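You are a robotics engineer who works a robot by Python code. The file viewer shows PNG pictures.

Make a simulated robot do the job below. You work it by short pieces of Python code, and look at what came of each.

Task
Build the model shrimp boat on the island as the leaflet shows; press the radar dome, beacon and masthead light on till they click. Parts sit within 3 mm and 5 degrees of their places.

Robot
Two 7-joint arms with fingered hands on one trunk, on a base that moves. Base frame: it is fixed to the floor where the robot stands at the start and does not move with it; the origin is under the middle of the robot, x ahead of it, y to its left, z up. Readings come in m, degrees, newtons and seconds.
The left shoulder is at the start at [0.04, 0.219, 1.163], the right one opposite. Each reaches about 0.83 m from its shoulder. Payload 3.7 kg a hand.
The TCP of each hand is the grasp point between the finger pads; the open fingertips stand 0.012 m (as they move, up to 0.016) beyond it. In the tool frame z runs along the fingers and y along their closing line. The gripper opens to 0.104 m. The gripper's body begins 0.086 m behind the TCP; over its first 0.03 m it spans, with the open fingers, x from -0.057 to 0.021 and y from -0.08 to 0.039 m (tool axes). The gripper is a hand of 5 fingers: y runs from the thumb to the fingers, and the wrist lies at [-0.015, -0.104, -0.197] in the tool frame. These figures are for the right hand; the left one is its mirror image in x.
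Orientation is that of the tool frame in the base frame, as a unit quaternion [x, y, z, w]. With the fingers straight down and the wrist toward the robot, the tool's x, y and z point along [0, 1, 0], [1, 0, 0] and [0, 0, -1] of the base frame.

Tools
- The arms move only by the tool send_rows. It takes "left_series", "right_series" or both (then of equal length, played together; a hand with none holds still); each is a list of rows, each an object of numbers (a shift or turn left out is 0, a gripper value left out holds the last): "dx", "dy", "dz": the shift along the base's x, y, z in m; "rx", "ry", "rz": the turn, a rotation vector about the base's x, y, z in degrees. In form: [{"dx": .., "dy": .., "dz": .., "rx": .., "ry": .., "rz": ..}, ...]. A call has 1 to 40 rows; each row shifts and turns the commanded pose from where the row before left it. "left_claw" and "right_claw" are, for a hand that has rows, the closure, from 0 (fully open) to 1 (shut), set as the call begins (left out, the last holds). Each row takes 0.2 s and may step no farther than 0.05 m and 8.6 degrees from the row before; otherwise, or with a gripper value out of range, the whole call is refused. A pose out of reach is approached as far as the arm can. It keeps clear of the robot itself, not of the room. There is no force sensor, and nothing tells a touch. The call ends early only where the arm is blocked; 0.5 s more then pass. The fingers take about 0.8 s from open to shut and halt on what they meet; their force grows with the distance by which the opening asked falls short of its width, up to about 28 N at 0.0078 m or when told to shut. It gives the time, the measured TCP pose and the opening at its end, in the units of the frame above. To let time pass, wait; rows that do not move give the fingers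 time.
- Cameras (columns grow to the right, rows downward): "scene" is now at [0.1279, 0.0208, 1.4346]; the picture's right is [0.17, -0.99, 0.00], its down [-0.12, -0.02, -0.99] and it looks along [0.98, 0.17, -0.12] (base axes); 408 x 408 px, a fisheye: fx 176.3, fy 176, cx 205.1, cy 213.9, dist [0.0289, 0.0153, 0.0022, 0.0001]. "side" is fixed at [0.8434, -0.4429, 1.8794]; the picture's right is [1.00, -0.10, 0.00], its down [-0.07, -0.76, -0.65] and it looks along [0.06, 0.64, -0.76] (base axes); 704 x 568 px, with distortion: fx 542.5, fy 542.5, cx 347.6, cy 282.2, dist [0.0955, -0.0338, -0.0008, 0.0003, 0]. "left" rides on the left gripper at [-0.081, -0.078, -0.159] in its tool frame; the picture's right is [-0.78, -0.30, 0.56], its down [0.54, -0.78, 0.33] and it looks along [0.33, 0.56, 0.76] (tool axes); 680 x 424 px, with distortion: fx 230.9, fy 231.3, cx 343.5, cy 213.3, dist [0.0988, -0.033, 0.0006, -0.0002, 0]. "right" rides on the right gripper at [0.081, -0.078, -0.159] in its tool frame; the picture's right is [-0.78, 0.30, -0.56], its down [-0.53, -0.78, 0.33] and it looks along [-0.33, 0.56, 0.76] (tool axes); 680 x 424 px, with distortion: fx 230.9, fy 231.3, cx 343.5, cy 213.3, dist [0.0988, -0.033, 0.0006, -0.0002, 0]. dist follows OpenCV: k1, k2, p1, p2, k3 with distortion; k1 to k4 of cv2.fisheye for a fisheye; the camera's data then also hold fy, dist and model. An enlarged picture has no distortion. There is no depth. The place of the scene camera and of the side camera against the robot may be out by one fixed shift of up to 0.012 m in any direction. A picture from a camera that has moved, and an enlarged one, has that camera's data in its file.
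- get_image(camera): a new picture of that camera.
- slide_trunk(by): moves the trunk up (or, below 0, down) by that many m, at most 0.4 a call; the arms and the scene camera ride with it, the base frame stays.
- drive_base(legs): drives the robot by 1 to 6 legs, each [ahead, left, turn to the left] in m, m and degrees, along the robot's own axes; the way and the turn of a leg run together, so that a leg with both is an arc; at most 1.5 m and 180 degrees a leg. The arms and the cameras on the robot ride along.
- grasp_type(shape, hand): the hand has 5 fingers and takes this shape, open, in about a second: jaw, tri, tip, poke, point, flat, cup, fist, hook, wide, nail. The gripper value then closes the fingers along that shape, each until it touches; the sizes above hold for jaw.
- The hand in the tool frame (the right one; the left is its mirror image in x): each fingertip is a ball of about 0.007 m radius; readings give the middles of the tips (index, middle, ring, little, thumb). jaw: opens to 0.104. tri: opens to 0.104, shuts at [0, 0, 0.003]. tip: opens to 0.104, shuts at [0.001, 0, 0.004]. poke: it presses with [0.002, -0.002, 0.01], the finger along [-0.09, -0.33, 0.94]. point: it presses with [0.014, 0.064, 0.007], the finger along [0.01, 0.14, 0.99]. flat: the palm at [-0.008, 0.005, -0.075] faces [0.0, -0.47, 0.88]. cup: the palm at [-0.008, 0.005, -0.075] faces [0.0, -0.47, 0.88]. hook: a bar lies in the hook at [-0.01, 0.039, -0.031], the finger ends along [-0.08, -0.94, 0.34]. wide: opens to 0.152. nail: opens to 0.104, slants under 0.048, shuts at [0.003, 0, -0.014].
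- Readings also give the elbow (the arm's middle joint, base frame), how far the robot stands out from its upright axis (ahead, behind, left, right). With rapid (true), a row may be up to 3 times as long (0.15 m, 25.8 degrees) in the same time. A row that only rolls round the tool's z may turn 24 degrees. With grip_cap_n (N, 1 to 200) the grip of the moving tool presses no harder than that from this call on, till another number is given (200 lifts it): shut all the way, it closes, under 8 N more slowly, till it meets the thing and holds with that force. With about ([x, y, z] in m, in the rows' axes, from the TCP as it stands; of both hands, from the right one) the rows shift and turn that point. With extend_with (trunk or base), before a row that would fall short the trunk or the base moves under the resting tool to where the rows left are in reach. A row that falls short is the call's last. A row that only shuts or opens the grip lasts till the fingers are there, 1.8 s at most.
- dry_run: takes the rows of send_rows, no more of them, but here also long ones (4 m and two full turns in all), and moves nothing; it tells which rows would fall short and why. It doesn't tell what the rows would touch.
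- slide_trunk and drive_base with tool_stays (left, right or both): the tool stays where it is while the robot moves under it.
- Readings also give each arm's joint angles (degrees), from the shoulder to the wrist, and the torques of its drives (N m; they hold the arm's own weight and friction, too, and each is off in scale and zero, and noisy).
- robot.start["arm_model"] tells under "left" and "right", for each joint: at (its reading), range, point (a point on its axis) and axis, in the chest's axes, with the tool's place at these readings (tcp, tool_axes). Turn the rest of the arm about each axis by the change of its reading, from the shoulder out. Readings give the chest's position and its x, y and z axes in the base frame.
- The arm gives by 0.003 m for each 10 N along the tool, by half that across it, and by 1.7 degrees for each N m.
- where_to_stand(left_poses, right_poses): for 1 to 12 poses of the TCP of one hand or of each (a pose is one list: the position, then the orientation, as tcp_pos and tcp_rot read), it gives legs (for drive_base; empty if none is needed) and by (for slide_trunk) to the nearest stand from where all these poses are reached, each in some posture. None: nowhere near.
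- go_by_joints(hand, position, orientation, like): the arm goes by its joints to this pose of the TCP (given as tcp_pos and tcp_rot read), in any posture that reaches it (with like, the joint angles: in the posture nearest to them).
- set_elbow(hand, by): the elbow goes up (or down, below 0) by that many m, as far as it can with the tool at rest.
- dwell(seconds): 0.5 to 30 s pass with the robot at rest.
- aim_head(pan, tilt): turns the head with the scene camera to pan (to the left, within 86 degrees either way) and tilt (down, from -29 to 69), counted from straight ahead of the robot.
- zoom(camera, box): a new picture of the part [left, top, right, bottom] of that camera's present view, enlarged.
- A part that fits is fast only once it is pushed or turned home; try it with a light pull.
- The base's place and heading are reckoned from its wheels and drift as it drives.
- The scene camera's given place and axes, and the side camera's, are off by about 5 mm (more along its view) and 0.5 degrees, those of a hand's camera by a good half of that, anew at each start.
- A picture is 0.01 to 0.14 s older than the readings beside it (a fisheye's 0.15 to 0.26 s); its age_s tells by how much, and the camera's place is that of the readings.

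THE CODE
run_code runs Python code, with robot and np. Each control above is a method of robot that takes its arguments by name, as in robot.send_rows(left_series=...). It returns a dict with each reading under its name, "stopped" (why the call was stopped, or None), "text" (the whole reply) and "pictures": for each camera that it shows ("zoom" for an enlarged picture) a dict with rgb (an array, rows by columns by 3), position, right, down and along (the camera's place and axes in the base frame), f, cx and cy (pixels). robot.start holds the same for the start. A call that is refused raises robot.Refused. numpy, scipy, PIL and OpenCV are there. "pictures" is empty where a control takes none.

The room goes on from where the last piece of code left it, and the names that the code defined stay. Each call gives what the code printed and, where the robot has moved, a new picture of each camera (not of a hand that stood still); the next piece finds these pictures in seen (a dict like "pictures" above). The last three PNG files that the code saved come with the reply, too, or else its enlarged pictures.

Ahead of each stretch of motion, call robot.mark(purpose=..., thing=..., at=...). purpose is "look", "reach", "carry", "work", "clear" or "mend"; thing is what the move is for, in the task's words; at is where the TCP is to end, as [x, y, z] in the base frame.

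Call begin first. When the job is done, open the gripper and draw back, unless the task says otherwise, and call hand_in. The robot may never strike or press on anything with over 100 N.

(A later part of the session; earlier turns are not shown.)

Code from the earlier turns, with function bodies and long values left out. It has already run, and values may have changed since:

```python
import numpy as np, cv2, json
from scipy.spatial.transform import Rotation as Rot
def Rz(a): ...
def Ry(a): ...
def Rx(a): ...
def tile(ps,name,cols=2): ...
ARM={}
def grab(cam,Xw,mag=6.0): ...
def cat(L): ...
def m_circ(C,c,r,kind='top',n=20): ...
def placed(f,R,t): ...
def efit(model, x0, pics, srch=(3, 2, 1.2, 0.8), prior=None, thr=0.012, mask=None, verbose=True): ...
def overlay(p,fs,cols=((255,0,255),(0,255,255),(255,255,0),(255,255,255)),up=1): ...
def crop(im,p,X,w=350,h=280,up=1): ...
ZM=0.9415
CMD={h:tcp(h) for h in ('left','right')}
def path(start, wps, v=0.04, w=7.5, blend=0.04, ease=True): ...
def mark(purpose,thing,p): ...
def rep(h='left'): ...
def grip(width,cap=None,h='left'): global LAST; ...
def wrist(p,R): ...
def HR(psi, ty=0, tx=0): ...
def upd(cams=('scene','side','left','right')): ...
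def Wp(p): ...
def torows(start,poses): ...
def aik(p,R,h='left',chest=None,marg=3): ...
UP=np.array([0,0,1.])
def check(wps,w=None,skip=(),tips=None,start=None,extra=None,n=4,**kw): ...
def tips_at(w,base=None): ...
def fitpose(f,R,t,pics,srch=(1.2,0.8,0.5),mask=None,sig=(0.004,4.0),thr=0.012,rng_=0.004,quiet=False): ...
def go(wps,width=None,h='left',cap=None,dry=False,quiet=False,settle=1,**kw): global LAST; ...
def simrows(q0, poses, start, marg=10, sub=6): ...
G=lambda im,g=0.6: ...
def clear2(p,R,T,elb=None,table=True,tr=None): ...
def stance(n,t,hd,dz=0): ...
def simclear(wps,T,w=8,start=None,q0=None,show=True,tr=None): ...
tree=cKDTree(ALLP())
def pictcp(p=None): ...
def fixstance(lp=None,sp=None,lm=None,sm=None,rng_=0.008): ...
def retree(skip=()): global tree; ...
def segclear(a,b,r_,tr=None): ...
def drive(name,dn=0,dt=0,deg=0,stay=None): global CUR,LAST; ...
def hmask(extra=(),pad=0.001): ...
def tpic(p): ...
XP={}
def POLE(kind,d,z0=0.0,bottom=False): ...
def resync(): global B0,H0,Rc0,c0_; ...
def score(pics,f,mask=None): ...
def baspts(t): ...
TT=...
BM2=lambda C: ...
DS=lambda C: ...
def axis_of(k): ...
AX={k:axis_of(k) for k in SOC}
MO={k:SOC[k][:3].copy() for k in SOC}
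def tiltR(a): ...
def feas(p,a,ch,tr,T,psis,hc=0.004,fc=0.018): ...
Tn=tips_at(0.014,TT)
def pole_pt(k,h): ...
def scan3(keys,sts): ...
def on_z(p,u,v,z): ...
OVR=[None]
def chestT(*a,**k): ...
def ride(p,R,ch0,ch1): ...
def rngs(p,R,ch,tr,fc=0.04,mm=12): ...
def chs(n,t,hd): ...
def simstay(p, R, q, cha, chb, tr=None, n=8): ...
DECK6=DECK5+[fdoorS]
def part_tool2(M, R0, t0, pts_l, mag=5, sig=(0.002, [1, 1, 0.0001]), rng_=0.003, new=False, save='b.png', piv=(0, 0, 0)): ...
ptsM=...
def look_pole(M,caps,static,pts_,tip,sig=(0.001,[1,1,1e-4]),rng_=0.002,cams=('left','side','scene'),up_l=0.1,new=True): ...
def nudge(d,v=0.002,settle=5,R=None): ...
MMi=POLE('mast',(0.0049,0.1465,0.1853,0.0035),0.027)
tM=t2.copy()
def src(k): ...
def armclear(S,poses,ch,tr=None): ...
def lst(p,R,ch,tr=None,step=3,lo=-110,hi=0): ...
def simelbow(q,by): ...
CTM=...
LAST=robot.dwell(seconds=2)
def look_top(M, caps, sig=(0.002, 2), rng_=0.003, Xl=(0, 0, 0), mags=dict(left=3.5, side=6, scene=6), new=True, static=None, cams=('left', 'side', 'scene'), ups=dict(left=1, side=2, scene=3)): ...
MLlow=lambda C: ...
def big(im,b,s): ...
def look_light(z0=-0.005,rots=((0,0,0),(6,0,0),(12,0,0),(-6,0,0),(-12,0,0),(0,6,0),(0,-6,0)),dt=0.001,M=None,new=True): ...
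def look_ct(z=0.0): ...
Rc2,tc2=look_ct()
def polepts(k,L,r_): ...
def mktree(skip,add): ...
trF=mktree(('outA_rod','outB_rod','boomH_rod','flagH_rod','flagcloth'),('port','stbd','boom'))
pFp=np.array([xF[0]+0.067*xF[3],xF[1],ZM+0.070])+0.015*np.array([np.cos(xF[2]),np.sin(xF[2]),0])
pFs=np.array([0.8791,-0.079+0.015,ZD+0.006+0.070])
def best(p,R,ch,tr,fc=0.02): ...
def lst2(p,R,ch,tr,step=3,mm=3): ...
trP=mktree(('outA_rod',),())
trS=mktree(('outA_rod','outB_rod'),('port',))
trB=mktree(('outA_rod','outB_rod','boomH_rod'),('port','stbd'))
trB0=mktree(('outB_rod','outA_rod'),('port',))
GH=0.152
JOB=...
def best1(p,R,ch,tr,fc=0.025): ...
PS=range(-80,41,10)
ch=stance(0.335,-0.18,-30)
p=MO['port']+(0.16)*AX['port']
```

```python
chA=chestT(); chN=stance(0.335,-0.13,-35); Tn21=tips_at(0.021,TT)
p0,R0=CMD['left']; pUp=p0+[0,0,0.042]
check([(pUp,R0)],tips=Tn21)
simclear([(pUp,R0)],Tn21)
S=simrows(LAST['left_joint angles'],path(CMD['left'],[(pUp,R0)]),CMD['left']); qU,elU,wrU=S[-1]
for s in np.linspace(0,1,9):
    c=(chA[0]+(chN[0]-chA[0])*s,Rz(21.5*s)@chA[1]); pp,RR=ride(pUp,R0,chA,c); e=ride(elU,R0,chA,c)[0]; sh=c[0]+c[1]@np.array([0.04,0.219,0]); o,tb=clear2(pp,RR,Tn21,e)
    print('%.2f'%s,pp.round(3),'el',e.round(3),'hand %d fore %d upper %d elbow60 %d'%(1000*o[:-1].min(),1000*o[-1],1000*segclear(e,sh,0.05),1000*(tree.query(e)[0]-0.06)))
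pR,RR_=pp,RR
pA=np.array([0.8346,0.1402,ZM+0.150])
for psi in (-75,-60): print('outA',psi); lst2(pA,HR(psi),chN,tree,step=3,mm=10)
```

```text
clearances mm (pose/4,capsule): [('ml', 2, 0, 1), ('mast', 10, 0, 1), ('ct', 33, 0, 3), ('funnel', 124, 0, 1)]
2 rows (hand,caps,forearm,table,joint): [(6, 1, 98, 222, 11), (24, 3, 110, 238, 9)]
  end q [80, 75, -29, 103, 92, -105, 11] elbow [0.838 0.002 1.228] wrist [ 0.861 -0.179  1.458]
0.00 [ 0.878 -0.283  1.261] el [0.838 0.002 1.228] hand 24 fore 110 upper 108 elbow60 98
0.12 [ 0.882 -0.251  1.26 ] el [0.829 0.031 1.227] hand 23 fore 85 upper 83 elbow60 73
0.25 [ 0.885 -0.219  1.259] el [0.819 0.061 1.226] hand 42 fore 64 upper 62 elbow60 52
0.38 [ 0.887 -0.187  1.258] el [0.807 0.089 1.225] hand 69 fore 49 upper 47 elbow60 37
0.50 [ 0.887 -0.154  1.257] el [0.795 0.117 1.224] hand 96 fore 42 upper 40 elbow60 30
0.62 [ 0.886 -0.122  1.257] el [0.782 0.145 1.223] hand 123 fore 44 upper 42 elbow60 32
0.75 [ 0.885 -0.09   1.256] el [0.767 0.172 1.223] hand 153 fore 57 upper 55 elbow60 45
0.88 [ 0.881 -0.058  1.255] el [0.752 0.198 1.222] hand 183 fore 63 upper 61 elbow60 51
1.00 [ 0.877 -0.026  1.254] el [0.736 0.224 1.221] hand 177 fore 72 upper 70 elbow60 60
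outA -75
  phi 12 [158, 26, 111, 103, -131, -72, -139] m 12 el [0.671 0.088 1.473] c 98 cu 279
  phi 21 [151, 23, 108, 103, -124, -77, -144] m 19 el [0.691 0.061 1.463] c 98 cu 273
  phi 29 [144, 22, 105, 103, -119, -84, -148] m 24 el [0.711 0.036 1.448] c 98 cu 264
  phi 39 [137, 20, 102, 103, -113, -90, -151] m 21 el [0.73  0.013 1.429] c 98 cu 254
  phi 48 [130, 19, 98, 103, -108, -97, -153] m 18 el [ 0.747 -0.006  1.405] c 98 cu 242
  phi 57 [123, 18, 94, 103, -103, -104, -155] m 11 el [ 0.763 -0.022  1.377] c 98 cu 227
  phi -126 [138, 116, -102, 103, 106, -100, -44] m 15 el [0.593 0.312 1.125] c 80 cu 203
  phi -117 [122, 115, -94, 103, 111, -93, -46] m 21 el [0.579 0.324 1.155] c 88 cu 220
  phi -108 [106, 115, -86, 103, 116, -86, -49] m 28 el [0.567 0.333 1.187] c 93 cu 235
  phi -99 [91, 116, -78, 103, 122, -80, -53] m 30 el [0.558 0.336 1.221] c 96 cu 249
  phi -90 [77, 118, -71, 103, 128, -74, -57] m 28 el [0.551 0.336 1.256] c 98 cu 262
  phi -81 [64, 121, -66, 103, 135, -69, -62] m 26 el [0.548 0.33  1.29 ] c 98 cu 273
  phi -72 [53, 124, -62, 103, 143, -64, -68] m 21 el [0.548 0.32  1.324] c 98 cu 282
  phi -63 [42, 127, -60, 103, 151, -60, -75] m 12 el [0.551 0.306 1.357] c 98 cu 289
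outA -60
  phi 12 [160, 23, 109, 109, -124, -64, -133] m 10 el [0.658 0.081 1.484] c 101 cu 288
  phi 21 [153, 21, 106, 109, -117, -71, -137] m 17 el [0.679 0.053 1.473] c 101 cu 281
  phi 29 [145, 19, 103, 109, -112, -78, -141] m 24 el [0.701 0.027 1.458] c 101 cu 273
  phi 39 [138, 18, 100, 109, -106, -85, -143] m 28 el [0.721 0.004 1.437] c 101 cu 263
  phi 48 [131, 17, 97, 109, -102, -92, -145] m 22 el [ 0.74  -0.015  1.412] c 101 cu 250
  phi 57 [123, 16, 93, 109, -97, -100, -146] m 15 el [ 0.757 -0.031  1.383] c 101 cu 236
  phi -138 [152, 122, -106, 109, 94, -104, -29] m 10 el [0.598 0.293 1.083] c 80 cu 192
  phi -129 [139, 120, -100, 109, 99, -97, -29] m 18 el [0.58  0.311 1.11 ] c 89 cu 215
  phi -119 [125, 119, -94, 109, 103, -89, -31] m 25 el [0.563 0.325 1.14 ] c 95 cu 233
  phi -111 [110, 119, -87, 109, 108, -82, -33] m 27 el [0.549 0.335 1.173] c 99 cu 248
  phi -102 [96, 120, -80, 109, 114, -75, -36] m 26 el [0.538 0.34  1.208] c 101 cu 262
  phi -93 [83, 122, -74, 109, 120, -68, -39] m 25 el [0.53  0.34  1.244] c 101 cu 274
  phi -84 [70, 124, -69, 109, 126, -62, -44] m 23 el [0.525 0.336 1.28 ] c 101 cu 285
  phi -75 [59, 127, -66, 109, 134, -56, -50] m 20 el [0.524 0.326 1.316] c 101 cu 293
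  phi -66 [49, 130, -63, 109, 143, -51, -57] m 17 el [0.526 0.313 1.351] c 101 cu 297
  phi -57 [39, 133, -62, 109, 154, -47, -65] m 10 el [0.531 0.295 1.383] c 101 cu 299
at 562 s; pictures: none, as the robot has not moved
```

```python
import linecache
poses=path(CMD['left'],[(pUp,R0),(np.array([0.86,0.0,1.25]),HR(-75))]); r=robot.dry_run(left_series=torows(CMD['left'],poses)); print(r['text'][:1500]); print(r.keys())
def seq(ch,q,start,legs,T=Tn):
    OVR[0]=ch
    try:
        for name,wps,tr in legs:
            poses=path(start,wps,w=8); S=simrows(q,poses,start,sub=3); lim=np.degrees(ARM['left']['lim']); sh=ch[0]+ch[1]@np.array([0.04,0.219,0])
            hc=[clear2(pp,RR,T,s[1],tr=tr)[0] for s,(pp,RR) in zip(S,poses)]; mj=min(np.minimum(s[0]-lim[:,0],lim[:,1]-s[0]).min() for s in S); dq=np.abs(np.diff([q]+[s[0] for s in S],axis=0)).max()
            print('%-8s rows %d hand %d fore %d upper %d joint %d dqmax %d | q'%(name,len(poses),1000*min(o[:-1].min() for o in hc),1000*min(o[-1] for o in hc),1000*min(segclear(s[1],sh,0.06,tr) for s in S),mj,dq),S[-1][0].round().astype(int).tolist(),'el',S[-1][1].round(3))
            q=S[-1][0]; start=poses[-1]
    finally: OVR[0]=None
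    return q,start
GH=0.150
def rodpose(k,d,psi,gh=None): return MO[k]+((gh or GH)+d)*AX[k],tiltR(AX[k])@HR(psi)
pA=np.array([0.8346,0.1402,ZM+GH]); pB=np.array([0.8334,0.219,ZM+GH]); Z=lambda z:np.array([0,0,z])
for psiA in (-60,-75):
    RA=HR(psiA)
    legs=[('toA',[(pA+[0,-0.02,0.12],RA),(pA+Z(0.075),RA),(pA,RA,0.025)],trP),
      ('toport',[(pA+Z(0.035),RA,0.015),(np.array([0.90,0.06,1.2]),HR(-55)),(np.array([0.99,-0.13,1.225]),tiltR(AX['port'])@HR(-40)),rodpose('port',0.02,-35),rodpose('port',0.008,-35),rodpose('port',-0.0205,-35)],trP),
      ('toB',[(rodpose('port',-0.01,-35)[0]+[0.02,0.045,0.02],tiltR(AX['port'])@HR(-35)),(np.array([0.93,-0.02,1.24]),HR(-55)),(pB+[0,-0.02,0.11],RA),(pB+Z(0.075),RA),(pB,RA,0.025)],trB0),
      ('tostbd',[(pB+Z(0.035),RA,0.015),(np.array([0.78,0.10,1.2]),HR(-85)),(np.array([0.755,-0.13,1.225]),tiltR(AX['stbd'])@HR(-100)),rodpose('stbd',0.02,-105),rodpose('stbd',0.008,-105),rodpose('stbd',-0.0205,-105)],trS)]
    print(psiA); seq(chN,qU,(pR,RR_),legs)
```

```text
every row is in reach
left fingertips at the last pose, as now bent (base frame): [[0.86, 0.443, 1.238], [0.876, 0.451, 1.238], [0.877, 0.481, 1.298], [0.887, 0.488, 1.305], [0.85, 0.479, 1.239]]
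dict_keys(['stopped', 'text', 'every row is in reach', 'left fingertips at the last pose, as now bent (base frame)', 'pictures'])
-60
toA      rows 11 hand 35 fore 78 upper 66 joint 10 dqmax 11 | q [81, 122, -73, 111, 120, -67, -38] el [0.524 0.342 1.248]
toport   rows 18 hand 36 fore 61 upper 49 joint 9 dqmax 11 | q [94, 32, -60, 53, 76, -96, 23] el [ 0.8   -0.008  1.25 ]
toB      rows 20 hand 0 fore 136 upper 155 joint 14 dqmax 9 | q [95, 124, -78, 99, 118, -81, -49] el [0.513 0.344 1.209]
tostbd   rows 19 hand 46 fore 167 upper 165 joint 17 dqmax 8 | q [92, 48, -62, 115, 87, -83, -9] el [0.799 0.08  1.236]
-75
toA      rows 11 hand 32 fore 78 upper 66 joint 11 dqmax 13 | q [78, 118, -71, 104, 128, -74, -55] el [0.546 0.338 1.253]
toport   rows 18 hand 32 fore 56 upper 44 joint 9 dqmax 12 | q [94, 32, -60, 53, 76, -96, 23] el [ 0.8   -0.008  1.25 ]
toB      rows 20 hand 0 fore 136 upper 155 joint 13 dqmax 9 | q [91, 119, -77, 92, 124, -88, -64] el [0.536 0.341 1.219]
tostbd   rows 19 hand 46 fore 167 upper 161 joint 17 dqmax 8 | q [90, 47, -60, 115, 86, -85, -9] el [0.8   0.076 1.229]
at 562 s; pictures: scene, side
```

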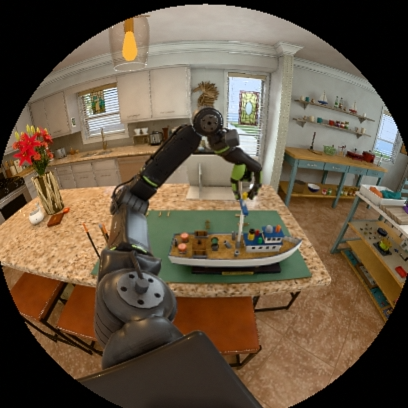

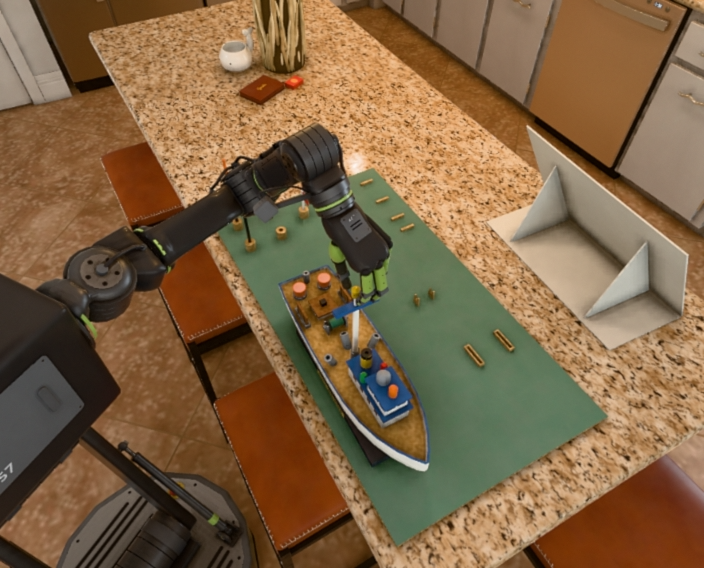

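```python
d_=tc2-tM; RM=tiltR(d_/np.linalg.norm(d_)); fmast=placed(MMi,RM,tM); fct=placed(CTM,Rc2,tc2); DECK8=DECK6+[fmast,fct]
mark('clear','masthead light',pUp); go([(pUp,R0,0.02)],settle=0)
mark('reach','outrigger',pA+Z(0.073)); c,Rc=chestT(); h0=np.degrees(np.arctan2(Rc[1,0],Rc[0,0]))
drive('I',0.335-c[0],-0.13-c[1],-35-h0)
LAST=robot.aim_head(pan=33,tilt=33); rep()
print(ptsM)
```

```text
t 563.3 stopped None | tcp [ 0.8756 -0.2853  1.2603] err mm [-2.4 -2.6 -0.8] deg [ 0.    0.15 -0.04] | w 0.0196 | q [78, 73, -24, 103, 91, -107, 11] elbow [ 0.839 -0.013  1.221] chest z 1.217
leg [-0.038  0.036 21.465] base [0.3831, 0.1967, -20.0] stopped None
t 565.0 stopped None | tcp [ 0.8788 -0.0332  1.2615] err mm [-0.7 -7.4  0.4] deg [0.11 0.06 0.14] | w 0.0196 | q [78, 73, -24, 103, 91, -107, 11] elbow [0.744 0.209 1.222] chest z 1.2173
t 566.3 stopped None | tcp [ 0.8783 -0.0313  1.2606] err mm [-1.2 -5.5 -0.5] deg [-0.03  0.15  0.14] | w 0.0196 | q [78, 73, -24, 103, 91, -107, 11] elbow [0.744 0.209 1.222] chest z 1.2168
[(0.87, -0.25, 1.04), (0.87, -0.15, 1.04)]
at 566 s; pictures: scene, right, left, side
```

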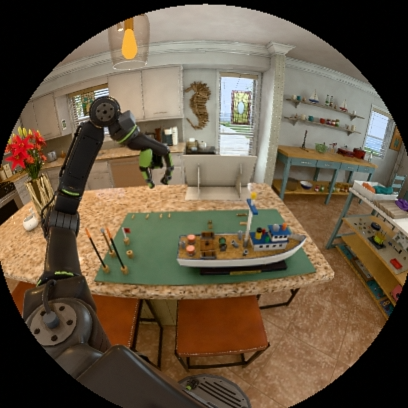

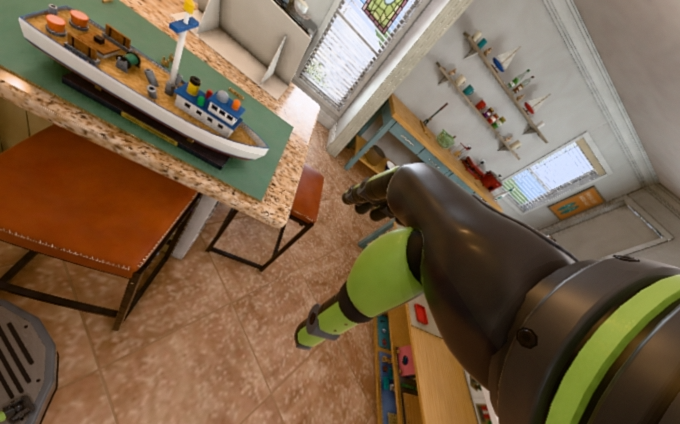

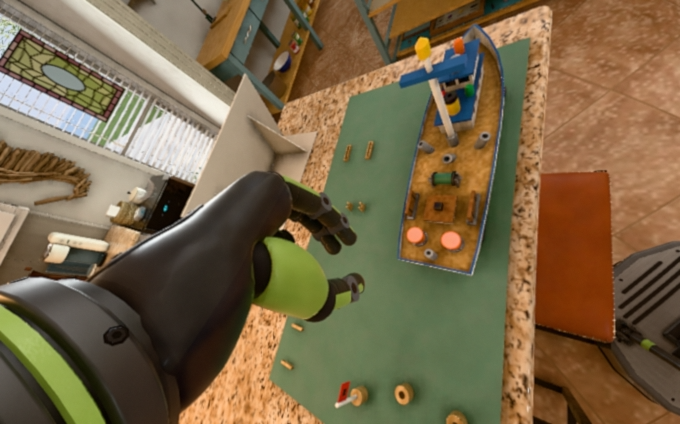

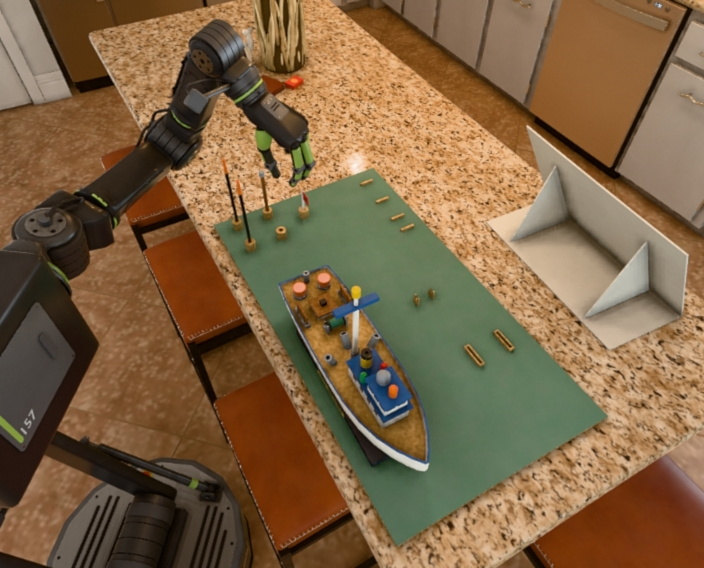

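```python
fixstance(lp=[(0.878,-0.27,1.08),(0.878,-0.14,1.04)],lm=DECK8,sp=[(0.878,-0.28,1.10),(0.878,-0.14,1.04)],sm=DECK8,rng_=0.014); resync()
```

```text
Traceback (most recent call last):
  File "code396", line 1, in <module>
    fixstance(lp=[(0.878,-0.27,1.08),(0.878,-0.14,1.04)],lm=DECK8,sp=[(0.878,-0.28,1.10),(0.878,-0.14,1.04)],sm=DECK8,rng_=0.014); resync()
    ~~~~~~~~~^^^^^^^^^^^^^^^^^^^^^^^^^^^^^^^^^^^^^^^^^^^^^^^^^^^^^^^^^^^^^^^^^^^^^^^^^^^^^^^^^^^^^^^^^^^^^^^^^^^^^^^^^^^^^^^^^^^^
  File "code147", line 6, in fixstance
    pl=[grab('left',np.array(X),2.5) for X in lp]; register(pl,lm,mask=m,keep=True,rng_=rng_,sig=(0.3,0.004),srch=(1.5,0.9,0.6,0.4))
        ~~~~^^^^^^^^^^^^^^^^^^^^^^^^
  File "code24", line 12, in grab
    return tag(Z(cam,[u-bw/2,v-bh/2,u+bw/2,v+bh/2]),cam,CUR)
               ~^^^^^^^^^^^^^^^^^^^^^^^^^^^^^^^^^^^
TypeError: <lambda>() takes 1 positional argument but 2 were given
at 566 s; pictures: none, as the robot has not moved
```

```python
import ast
names=['Z','seq','best','best1','FP','JOB','PS','GH','pA','pB','RA','S','legs','mktree','trF','cF','rodpose','lst2','polepts','pR','qU','trP','trS','trB','re','time','st_','row']
for k in sorted([k for k in linecache.cache if k.startswith('code')],key=lambda k:int(k[4:])):
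    if int(k[4:])>=379: continue
    txt=''.join(linecache.cache[k][2])
    try: tr_=ast.parse(txt)
    except Exception: continue
    for n_ in tr_.body:
        if isinstance(n_,ast.FunctionDef) and n_.name in names: print(k,'def',n_.name); 
        if isinstance(n_,ast.FunctionDef) and n_.name=='Z': Zsrc=ast.get_source_segment(txt,n_)
        if isinstance(n_,ast.Assign) and isinstance(n_.value,ast.Lambda) and getattr(n_.targets[0],'id',None) in names: print(k,'lambda',n_.targets[0].id)
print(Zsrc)
```

```text
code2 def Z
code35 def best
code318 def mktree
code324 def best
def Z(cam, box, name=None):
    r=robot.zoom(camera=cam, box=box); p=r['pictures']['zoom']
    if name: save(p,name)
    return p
at 566 s; pictures: none, as the robot has not moved
```

```python
exec(Zsrc); dz=lambda z:np.array([0,0,z])
fixstance(lp=[(0.878,-0.27,1.08),(0.878,-0.14,1.04)],lm=DECK8,sp=[(0.878,-0.28,1.10),(0.878,-0.14,1.04)],sm=DECK8,rng_=0.014); resync()
```

```text
reg ('left', 187) inl 1690/1947 things seemed off by [ 0.4 -1.8  0.3] rot [-0.14 -0.04 -0.24]
  reg ('scene', 187) inl 1404/1563 things seemed off by [-0.5 -2.3  0.6] rot [ 0.    0.06 -0.35]
scale 0.9835 dz 11.1 tilt [0.01 0.03] left [0.32 0.05 0.09] [ 1.7 -0.8  4.1]
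stance change [-0.1 -2.5] 0.26
   ('left', 187) [0.2 0.1 0.2] [-0.13 -0.04  0.02]
   ('scene', 187) [-0.6 -0.3  0.5] [ 0.    0.05 -0.08]
base [ 0.3356 -0.1304  1.2247] -34.91231635258085 hand [ 0.8779 -0.0294  1.2617] psi -51.00 [-0.15 -0.02]
at 566 s; pictures: a.png
```

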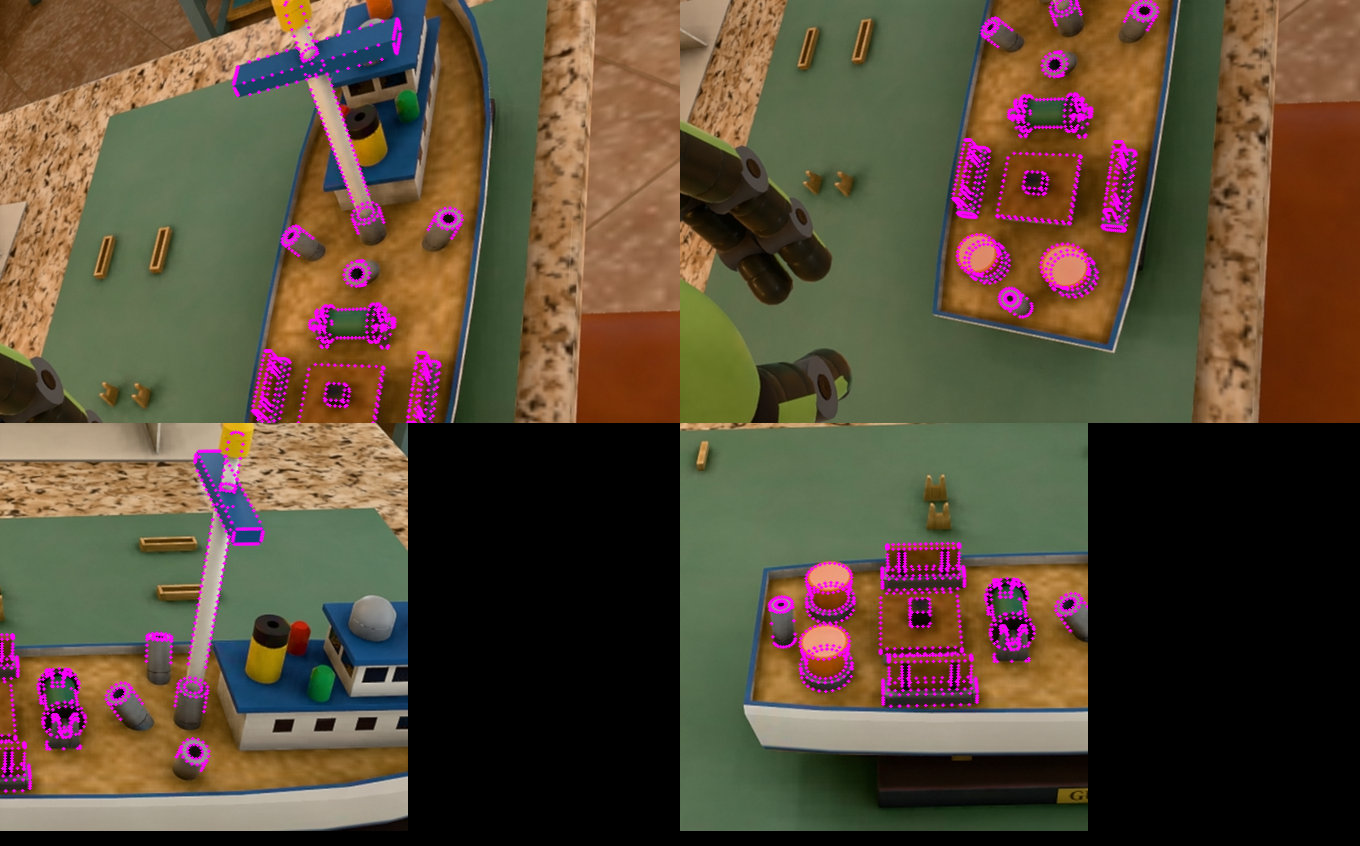

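```python
dO=(0.0036,0.165,0.200,0.0028); OM=POLE('out',dO,0.023); OMb=POLE('out',dO,0.0,True)
def polefit(k,M):
    Rm=Rx(np.degrees(XP[k][2]))@Ry(np.degrees(XP[k][3])); tm=np.array([*XP[k][:2],ZM]); m=hmask()
    ps=[grab(c,tm+dz(h),6) for c in ('side','scene') for h in (0.06,0.15)]
    R,t=fitpose(M,Rm,tm,ps,mask=m,sig=([0.001,0.001,0.0003],[1,1,1e-4]),rng_=0.002); return R,t
RoA,toA=polefit('outA',OM); print('grip point',toA+RoA[:,2]*0.15,'tip',toA+RoA[:,2]*0.2)
psi=-65; Rg=HR(psi); gpo=np.array([0,0.0005,0.0037]); pg=toA+RoA[:,2]*0.150-Rg@gpo+[0.0015,0.001,0.001]; ph=pg+dz(0.072)
wps=[(np.array([0.85,0.09,1.215]),Rg),(ph+[0,-0.005,0.012],Rg),(ph,Rg,0.02)]
Tm=tips_at(0.021,TT); retree(); simclear(wps,Tm); check(wps,tips=Tm)
if go(wps,dry=True,w=8):
    mark('reach','outrigger',ph); go(wps,w=8,settle=3)
    upd(); pc,Rc_=pictcp(); print('hand-cmd',(1000*(pc-CMD['left'][0])).round(1))
    R_,t_=part_tool2(OM,Rc_.T@RoA,Rc_.T@(toA-pc),[(0,0,0.17),(0,0,0.06)],sig=([0.003,0.003,0.0007],[0.6,0.6,1e-4]),piv=(0,0,0.15))
    for h in (0.15,0.2): print(h,'tool',(1000*(t_+R_[:,2]*h)).round(1))
    print('lean',np.degrees((Rc_@R_)[:2,2]).round(2))
```

```text
fit: [('side', 60, 63, 0.06), ('side', 76, 77, 0.06), ('scene', 72, 75, 0.09), ('scene', 70, 76, 0.11)]
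  pose [0.8344 0.1394 0.9427] moved [-0.2 -0.8  1.2] [-0.24 -0.47  0.  ] | yaw -0.00 up [0.04 0.12]
grip point [0.8345 0.1397 1.0927] tip [0.8345 0.1398 1.1427]
8 rows (hand,caps,forearm,table,joint): [(177, 11, 81, 244, 10), (152, 11, 108, 254, 15), (117, 11, 153, 282, 23), (84, 11, 178, 311, 28), (54, 11, 185, 329, 30), (31, 11, 181, 328, 31), (20, 11, 174, 315, 29), (18, 11, 172, 311, 28)]
  end q [77, 118, -57, 103, 125, -80, -39] elbow [0.545 0.335 1.267] wrist [0.805 0.242 1.367]
  clearances mm (pose/23,capsule): [('outA_rod', 18, 22, 11), ('outB_rod', 54, 22, 11), ('boomH_rod', 124, 22, 11), ('outA', 193, 22, 3)]
8 every row is in reach
t 569.1 stopped None | tcp [0.8347 0.1408 1.1686] err mm [-1.  -0.4 -0.8] deg [-0.22  0.01 -0.27] | w 0.0196 | q [74, 119, -56, 103, 127, -79, -41] elbow [0.547 0.326 1.273] chest z 1.2182
hand-cmd [-0.1  1.1 -1. ]
  fit: [('left', 70, 71, 0.04), ('left', 69, 70, 0.04)]
  pose [-0.007  -0.0038  0.0698] moved [-4.8 -5.1 -5.9] [ 1.04 -1.   -0.  ] | yaw 24.87 up [1.1 1.3]
0.15 tool [-7.  -3.8 69.8]
0.2 tool [-6.  -2.7 19.8]
lean [ 1.39 -0.4 ]
at 569 s; pictures: scene, left, side, b.png
```

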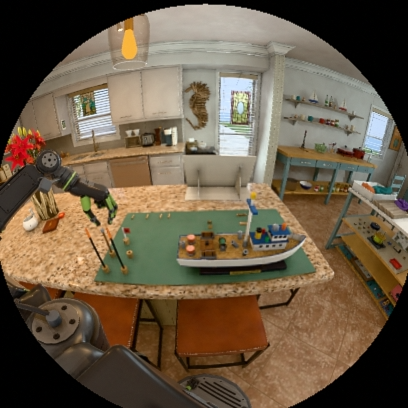

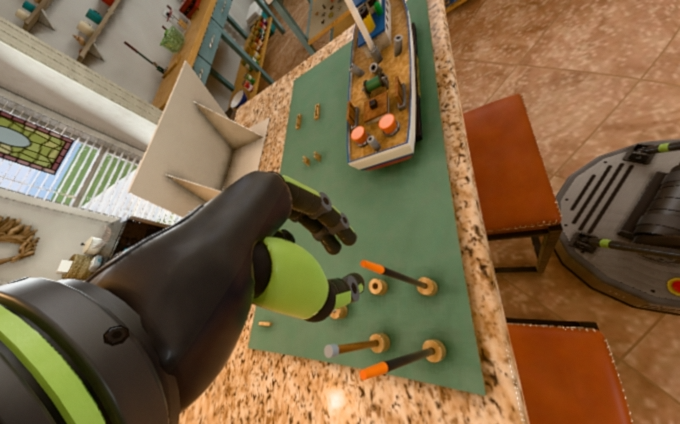

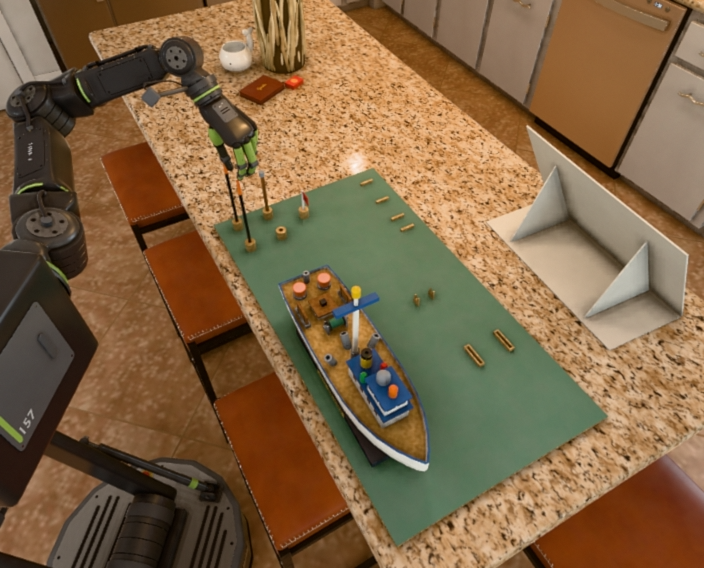

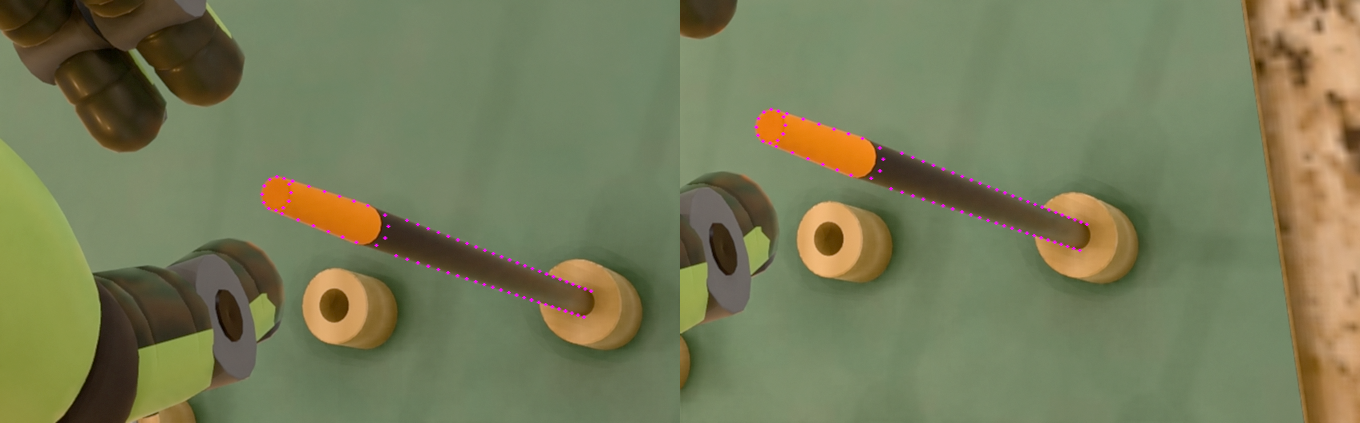

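```python
pc,Rc_=pictcp(); hm=hmask()
pl=[grab('left',toA+dz(h),6) for h in (0.18,0.11,0.04)]; po=[grab(c,toA+dz(h),6) for c in ('side','scene') for h in (0.06,0.15)]
def Mx(x):
    R=Rot.from_rotvec([x[2],x[3],0]).as_matrix(); return placed(POLE('out',(0.0036+x[4],0.165+x[5],0.200+x[6],0.0028+x[7]),0.024),R,np.array([toA[0]+x[0],toA[1]+x[1],ZM]))
for name,ps in (('fixed',po),('left',pl),('all',pl+po)):
    x=efit(Mx,np.array([0,0,0,0,0,0.001,0.001,0.]),ps,srch=(2.0,1.2,0.8,0.5),mask=hm,prior=[0.002,0.002,0.01,0.01,0.0005,0.003,0.001,0.0005],thr=0.012,verbose=True); print(name,(1000*x).round(2))
tile([G(overlay(p,[Mx(x)]),0.75) for p in pl[:2]]+[G(crop(overlay(p,[Mx(x)],up=3),p,toA+dz(0.18),680,424,3),0.75) for p in (po[1],po[3])],'b.png',2)
```

```text
  fit: [('side', 62, 63, 0.06), ('side', 68, 70, 0.06), ('scene', 72, 74, 0.08), ('scene', 73, 75, 0.08)]
fixed [ 0.48  1.84 -1.1   0.41  0.01  0.43 -0.06 -0.  ]
  fit: [('left', 76, 76, 0.04), ('left', 76, 76, 0.03), ('left', 70, 71, 0.04)]
left [-5.63  2.77  6.46 19.92  0.17  2.44  0.71  0.09]
  fit: [('left', 62, 62, 0.05), ('left', 62, 62, 0.06), ('left', 61, 61, 0.06), ('side', 50, 63, 0.17), ('side', 55, 70, 0.1), ('scene', 40, 75, 0.71), ('scene', 41, 76, 0.72)]
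all [-0.16  0.85 -0.01  1.69  0.26  1.57  0.36 -0.  ]
at 569 s; pictures: b.png
```

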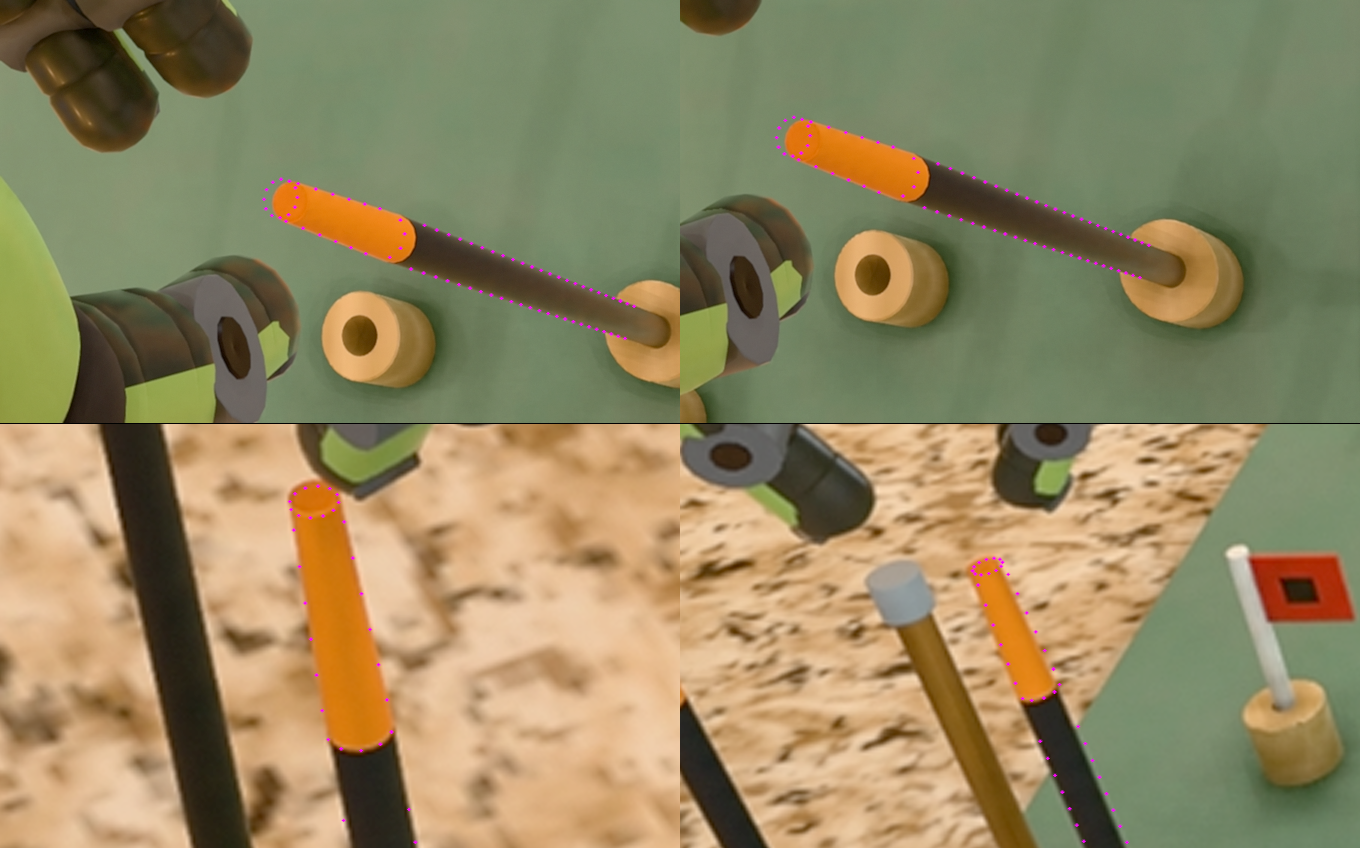

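```python
def Mx2(x):
    R=Rot.from_rotvec([x[2],x[3],0]).as_matrix(); t=np.array([toA[0]+x[0],toA[1]+x[1],ZM+x[8]])
    rod=POLE('out',(0.0036+x[4],0.165+x[5],0.200+x[6],0.0028+x[7]),0.026)
    return placed(lambda C:cat([rod(C),m_circ(C,(0,0,0.0225+x[10]),0.012+x[9],'top',24),m_circ(C,(0,0,0),0.012+x[9],'bottom',16)]),R,t)
x=efit(Mx2,np.array([-0.001,0.002,0,0,0.0001,0.001,0.0005,0.,0,0,0]),pl,srch=(2.5,2.0,1.2,0.8,0.5),mask=hm,prior=[0.004,0.004,0.006,0.006,0.0005,0.003,0.0003,0.0005,0.0005,0.0005,0.001],thr=0.012,verbose=True); print((1000*x).round(2))
tile([G(overlay(p,[Mx2(x)]),0.75) for p in (pl[0],pl[2])],'b.png',2)
R=Rot.from_rotvec([x[2],x[3],0]).as_matrix(); t=np.array([toA[0]+x[0],toA[1]+x[1],ZM+x[8]]); q=Wp(pl[0]); print(q['position'],pc+Rc_@tpic(pl[0])['position'] if 'position' in tpic(pl[0]) else None)
for h in (0.15,0.2): print(h,(1000*Rc_.T@(t+R[:,2]*h-pc)).round(1))
```

```text
fit: [('left', 90, 90, 0.05), ('left', 103, 103, 0.04), ('left', 99, 99, 0.04)]
[-1.62  1.34 -0.36  0.95  0.24  0.93  0.42  0.08 -0.12 -0.23 -0.15]
[0.7314 0.1769 1.3206] [0.7289 0.1798 1.3269]
0.15 [-3.1 -0.3 77. ]
0.2 [-3.1 -0.  27. ]
at 569 s; pictures: b.png
```

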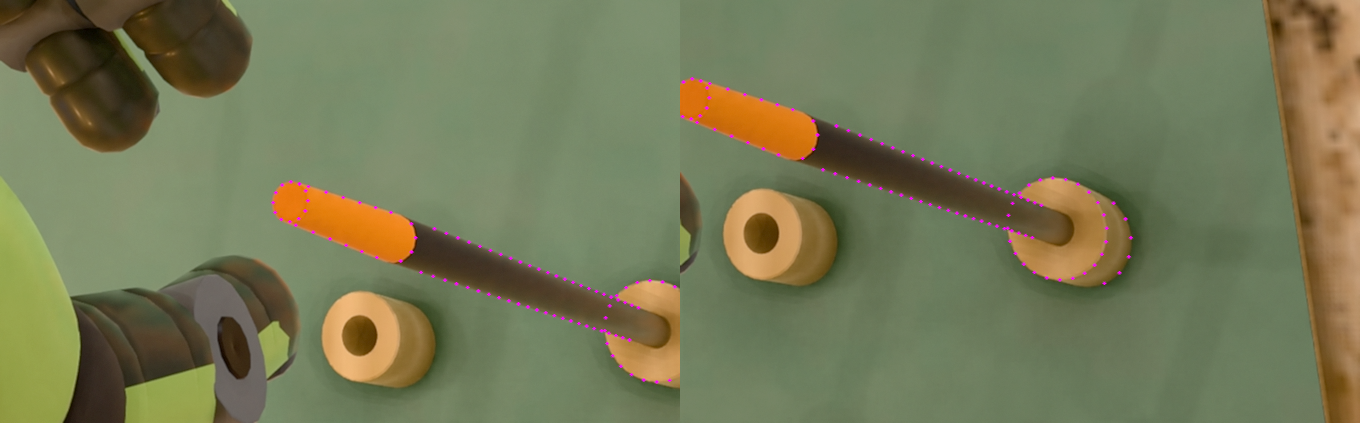

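```python
dO=(0.00384,0.1659,0.2004,0.00288); OM=POLE('out',dO,0.026); OMb=POLE('out',dO,0.0,True)
OMh=lambda C:cat([OM(C),m_circ(C,(0,0,0.02235),0.01177,'top',24),m_circ(C,(0,0,0),0.01177,'bottom',16)])
R_,t_=part_tool2(OMh,Rc_.T@R,Rc_.T@(t-pc),[(0,0,0.17),(0,0,0.06)],sig=([0.003,0.003,0.002],[0.6,0.6,1e-4]),piv=(0,0,0.15))
for h in (0.15,0.2): print(h,'tool',(1000*(t_+R_[:,2]*h)).round(1))
```

```text
  fit: [('left', 102, 103, 0.05), ('left', 102, 103, 0.04)]
  pose [-0.0031 -0.      0.0773] moved [0.  0.3 0.3] [-0.03 -0.04 -0.  ] | yaw 24.88 up [0.11 0.32]
0.15 tool [-3.1 -0.  77.3]
0.2 tool [-3.   0.2 27.3]
at 569 s; pictures: b.png
```

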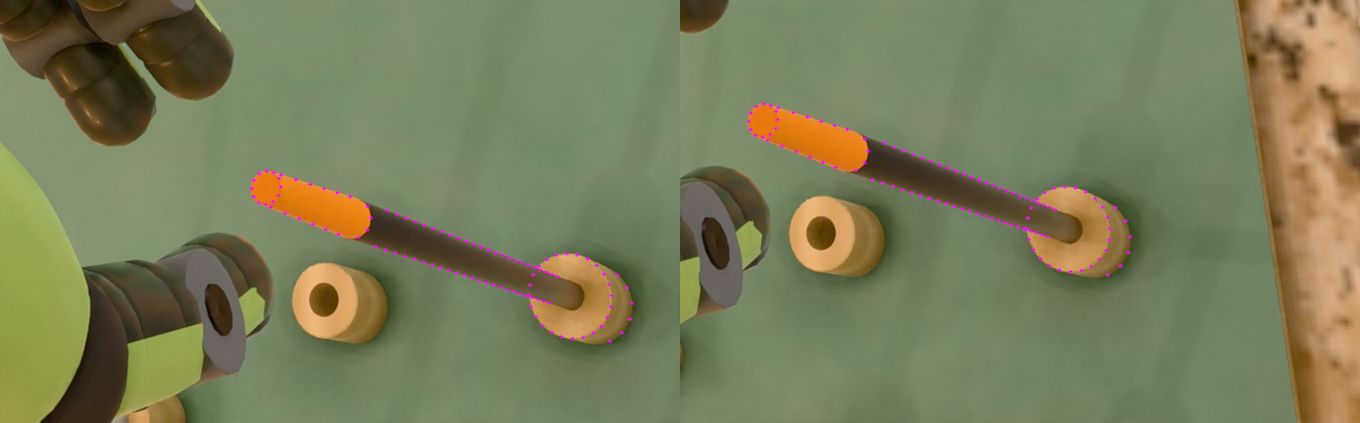

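```python
p0=CMD['left'][0]; d_=Rg@np.array([-0.0031,-0.0007,0]); pg=p0+d_+dz(-0.0736)
mark('reach','outrigger',pg); go([(p0+d_+dz(-0.018),Rg,0.015),(pg,Rg,0.025)],settle=3)
upd(); pc,Rc_=pictcp(); t0_=t_+np.array([0.0031,0.0007,-0.0736]); R_,t_=part_tool2(OMh,R_,t0_,[(0,0,0.16),(0,0,0.05)],sig=([0.002,0.002,0.001],[0.6,0.6,1e-4]),piv=(0,0,0.15))
e_=t_+R_[:,2]*0.15; print((1000*e_).round(1)); print(LAST['left_fingertips'])
```

```text
t 571.1 stopped None | tcp [0.8328 0.1394 1.0953] err mm [ 0.1 -1.1 -0.5] deg [-0.22  0.01 -0.27] | w 0.0196 | q [76, 122, -72, 108, 125, -67, -47] elbow [0.531 0.332 1.267] chest z 1.2182
  fit: [('left', 72, 72, 0.04), ('left', 80, 80, 0.04)]
  pose [0.0001 0.0007 0.0038] moved [ 0.1 -0.   0.1] [ 0.04 -0.08 -0.  ] | yaw 24.88 up [0.19 0.36]
[0.1 0.7 3.8]
[[-0.0089, 0.0171, 0.0039], [0.0094, 0.0173, 0.0045], [0.0252, -0.0069, -0.0552], [0.0368, -0.0082, -0.0619], [0.0002, -0.0192, 0.0027]]
at 571 s; pictures: scene, left, side, b.png
```

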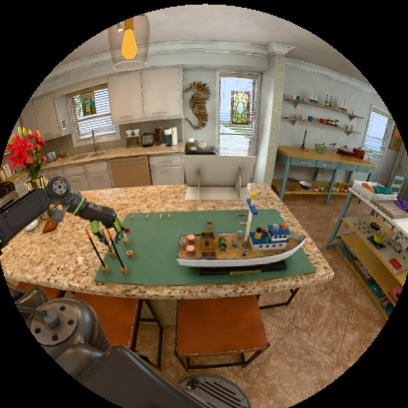

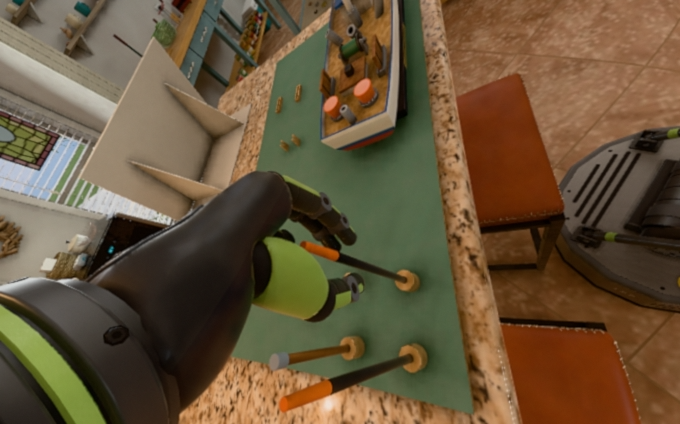

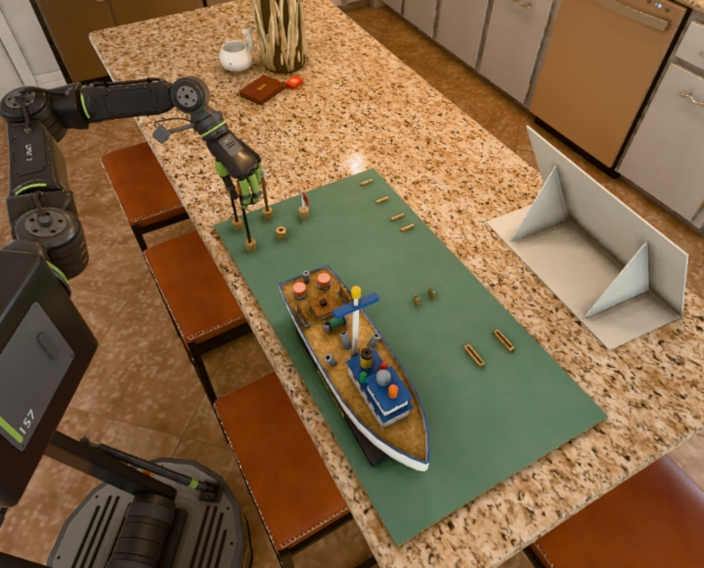

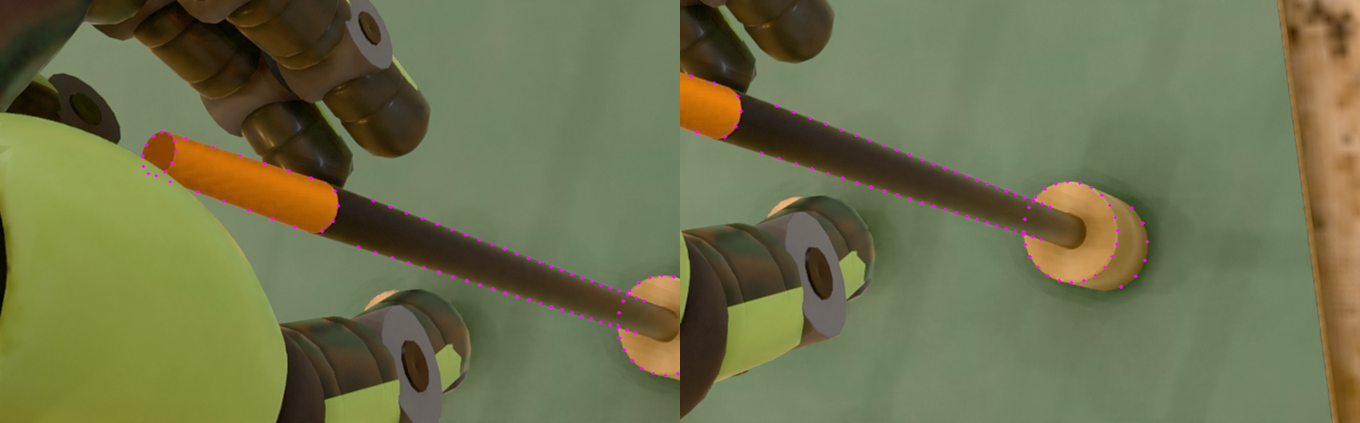

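```python
grip(0.0005,cap=2.5); upd(); R_,t_=part_tool2(OM,R_,t_,[(0,0,0.16),(0,0,0.05)],sig=([0.002,0.002,0.0005],[1,1,1e-4]),piv=(0,0,0.15)); print((1000*(t_+R_[:,2]*0.15)).round(1),(1000*t_).round(1))
```

```text
t 572.5 stopped None | tcp [0.8327 0.1396 1.0953] err mm [ 0.1 -0.9 -0.5] deg [-0.22  0.01 -0.27] | w 0.0 | q [76, 122, -72, 108, 125, -67, -47] elbow [0.531 0.332 1.267] chest z 1.2182
tips [[-0.009, 0.0088, 0.0041], [0.0083, 0.0067, 0.0022], [0.0252, -0.0065, -0.0591], [0.036, -0.0073, -0.0648], [0.0005, -0.007, 0.0029]]
  fit: [('left', 56, 56, 0.07), ('left', 44, 46, 0.05)]
  pose [-0.0001  0.0047  0.004 ] moved [-0.3  4.   0.3] [1.79 0.06 0.  ] | yaw 24.86 up [0.13 2.15]
[-0.1  4.7  4. ] [ -0.5  -1.  153.9]
at 573 s; pictures: scene, left, side, b.png
```

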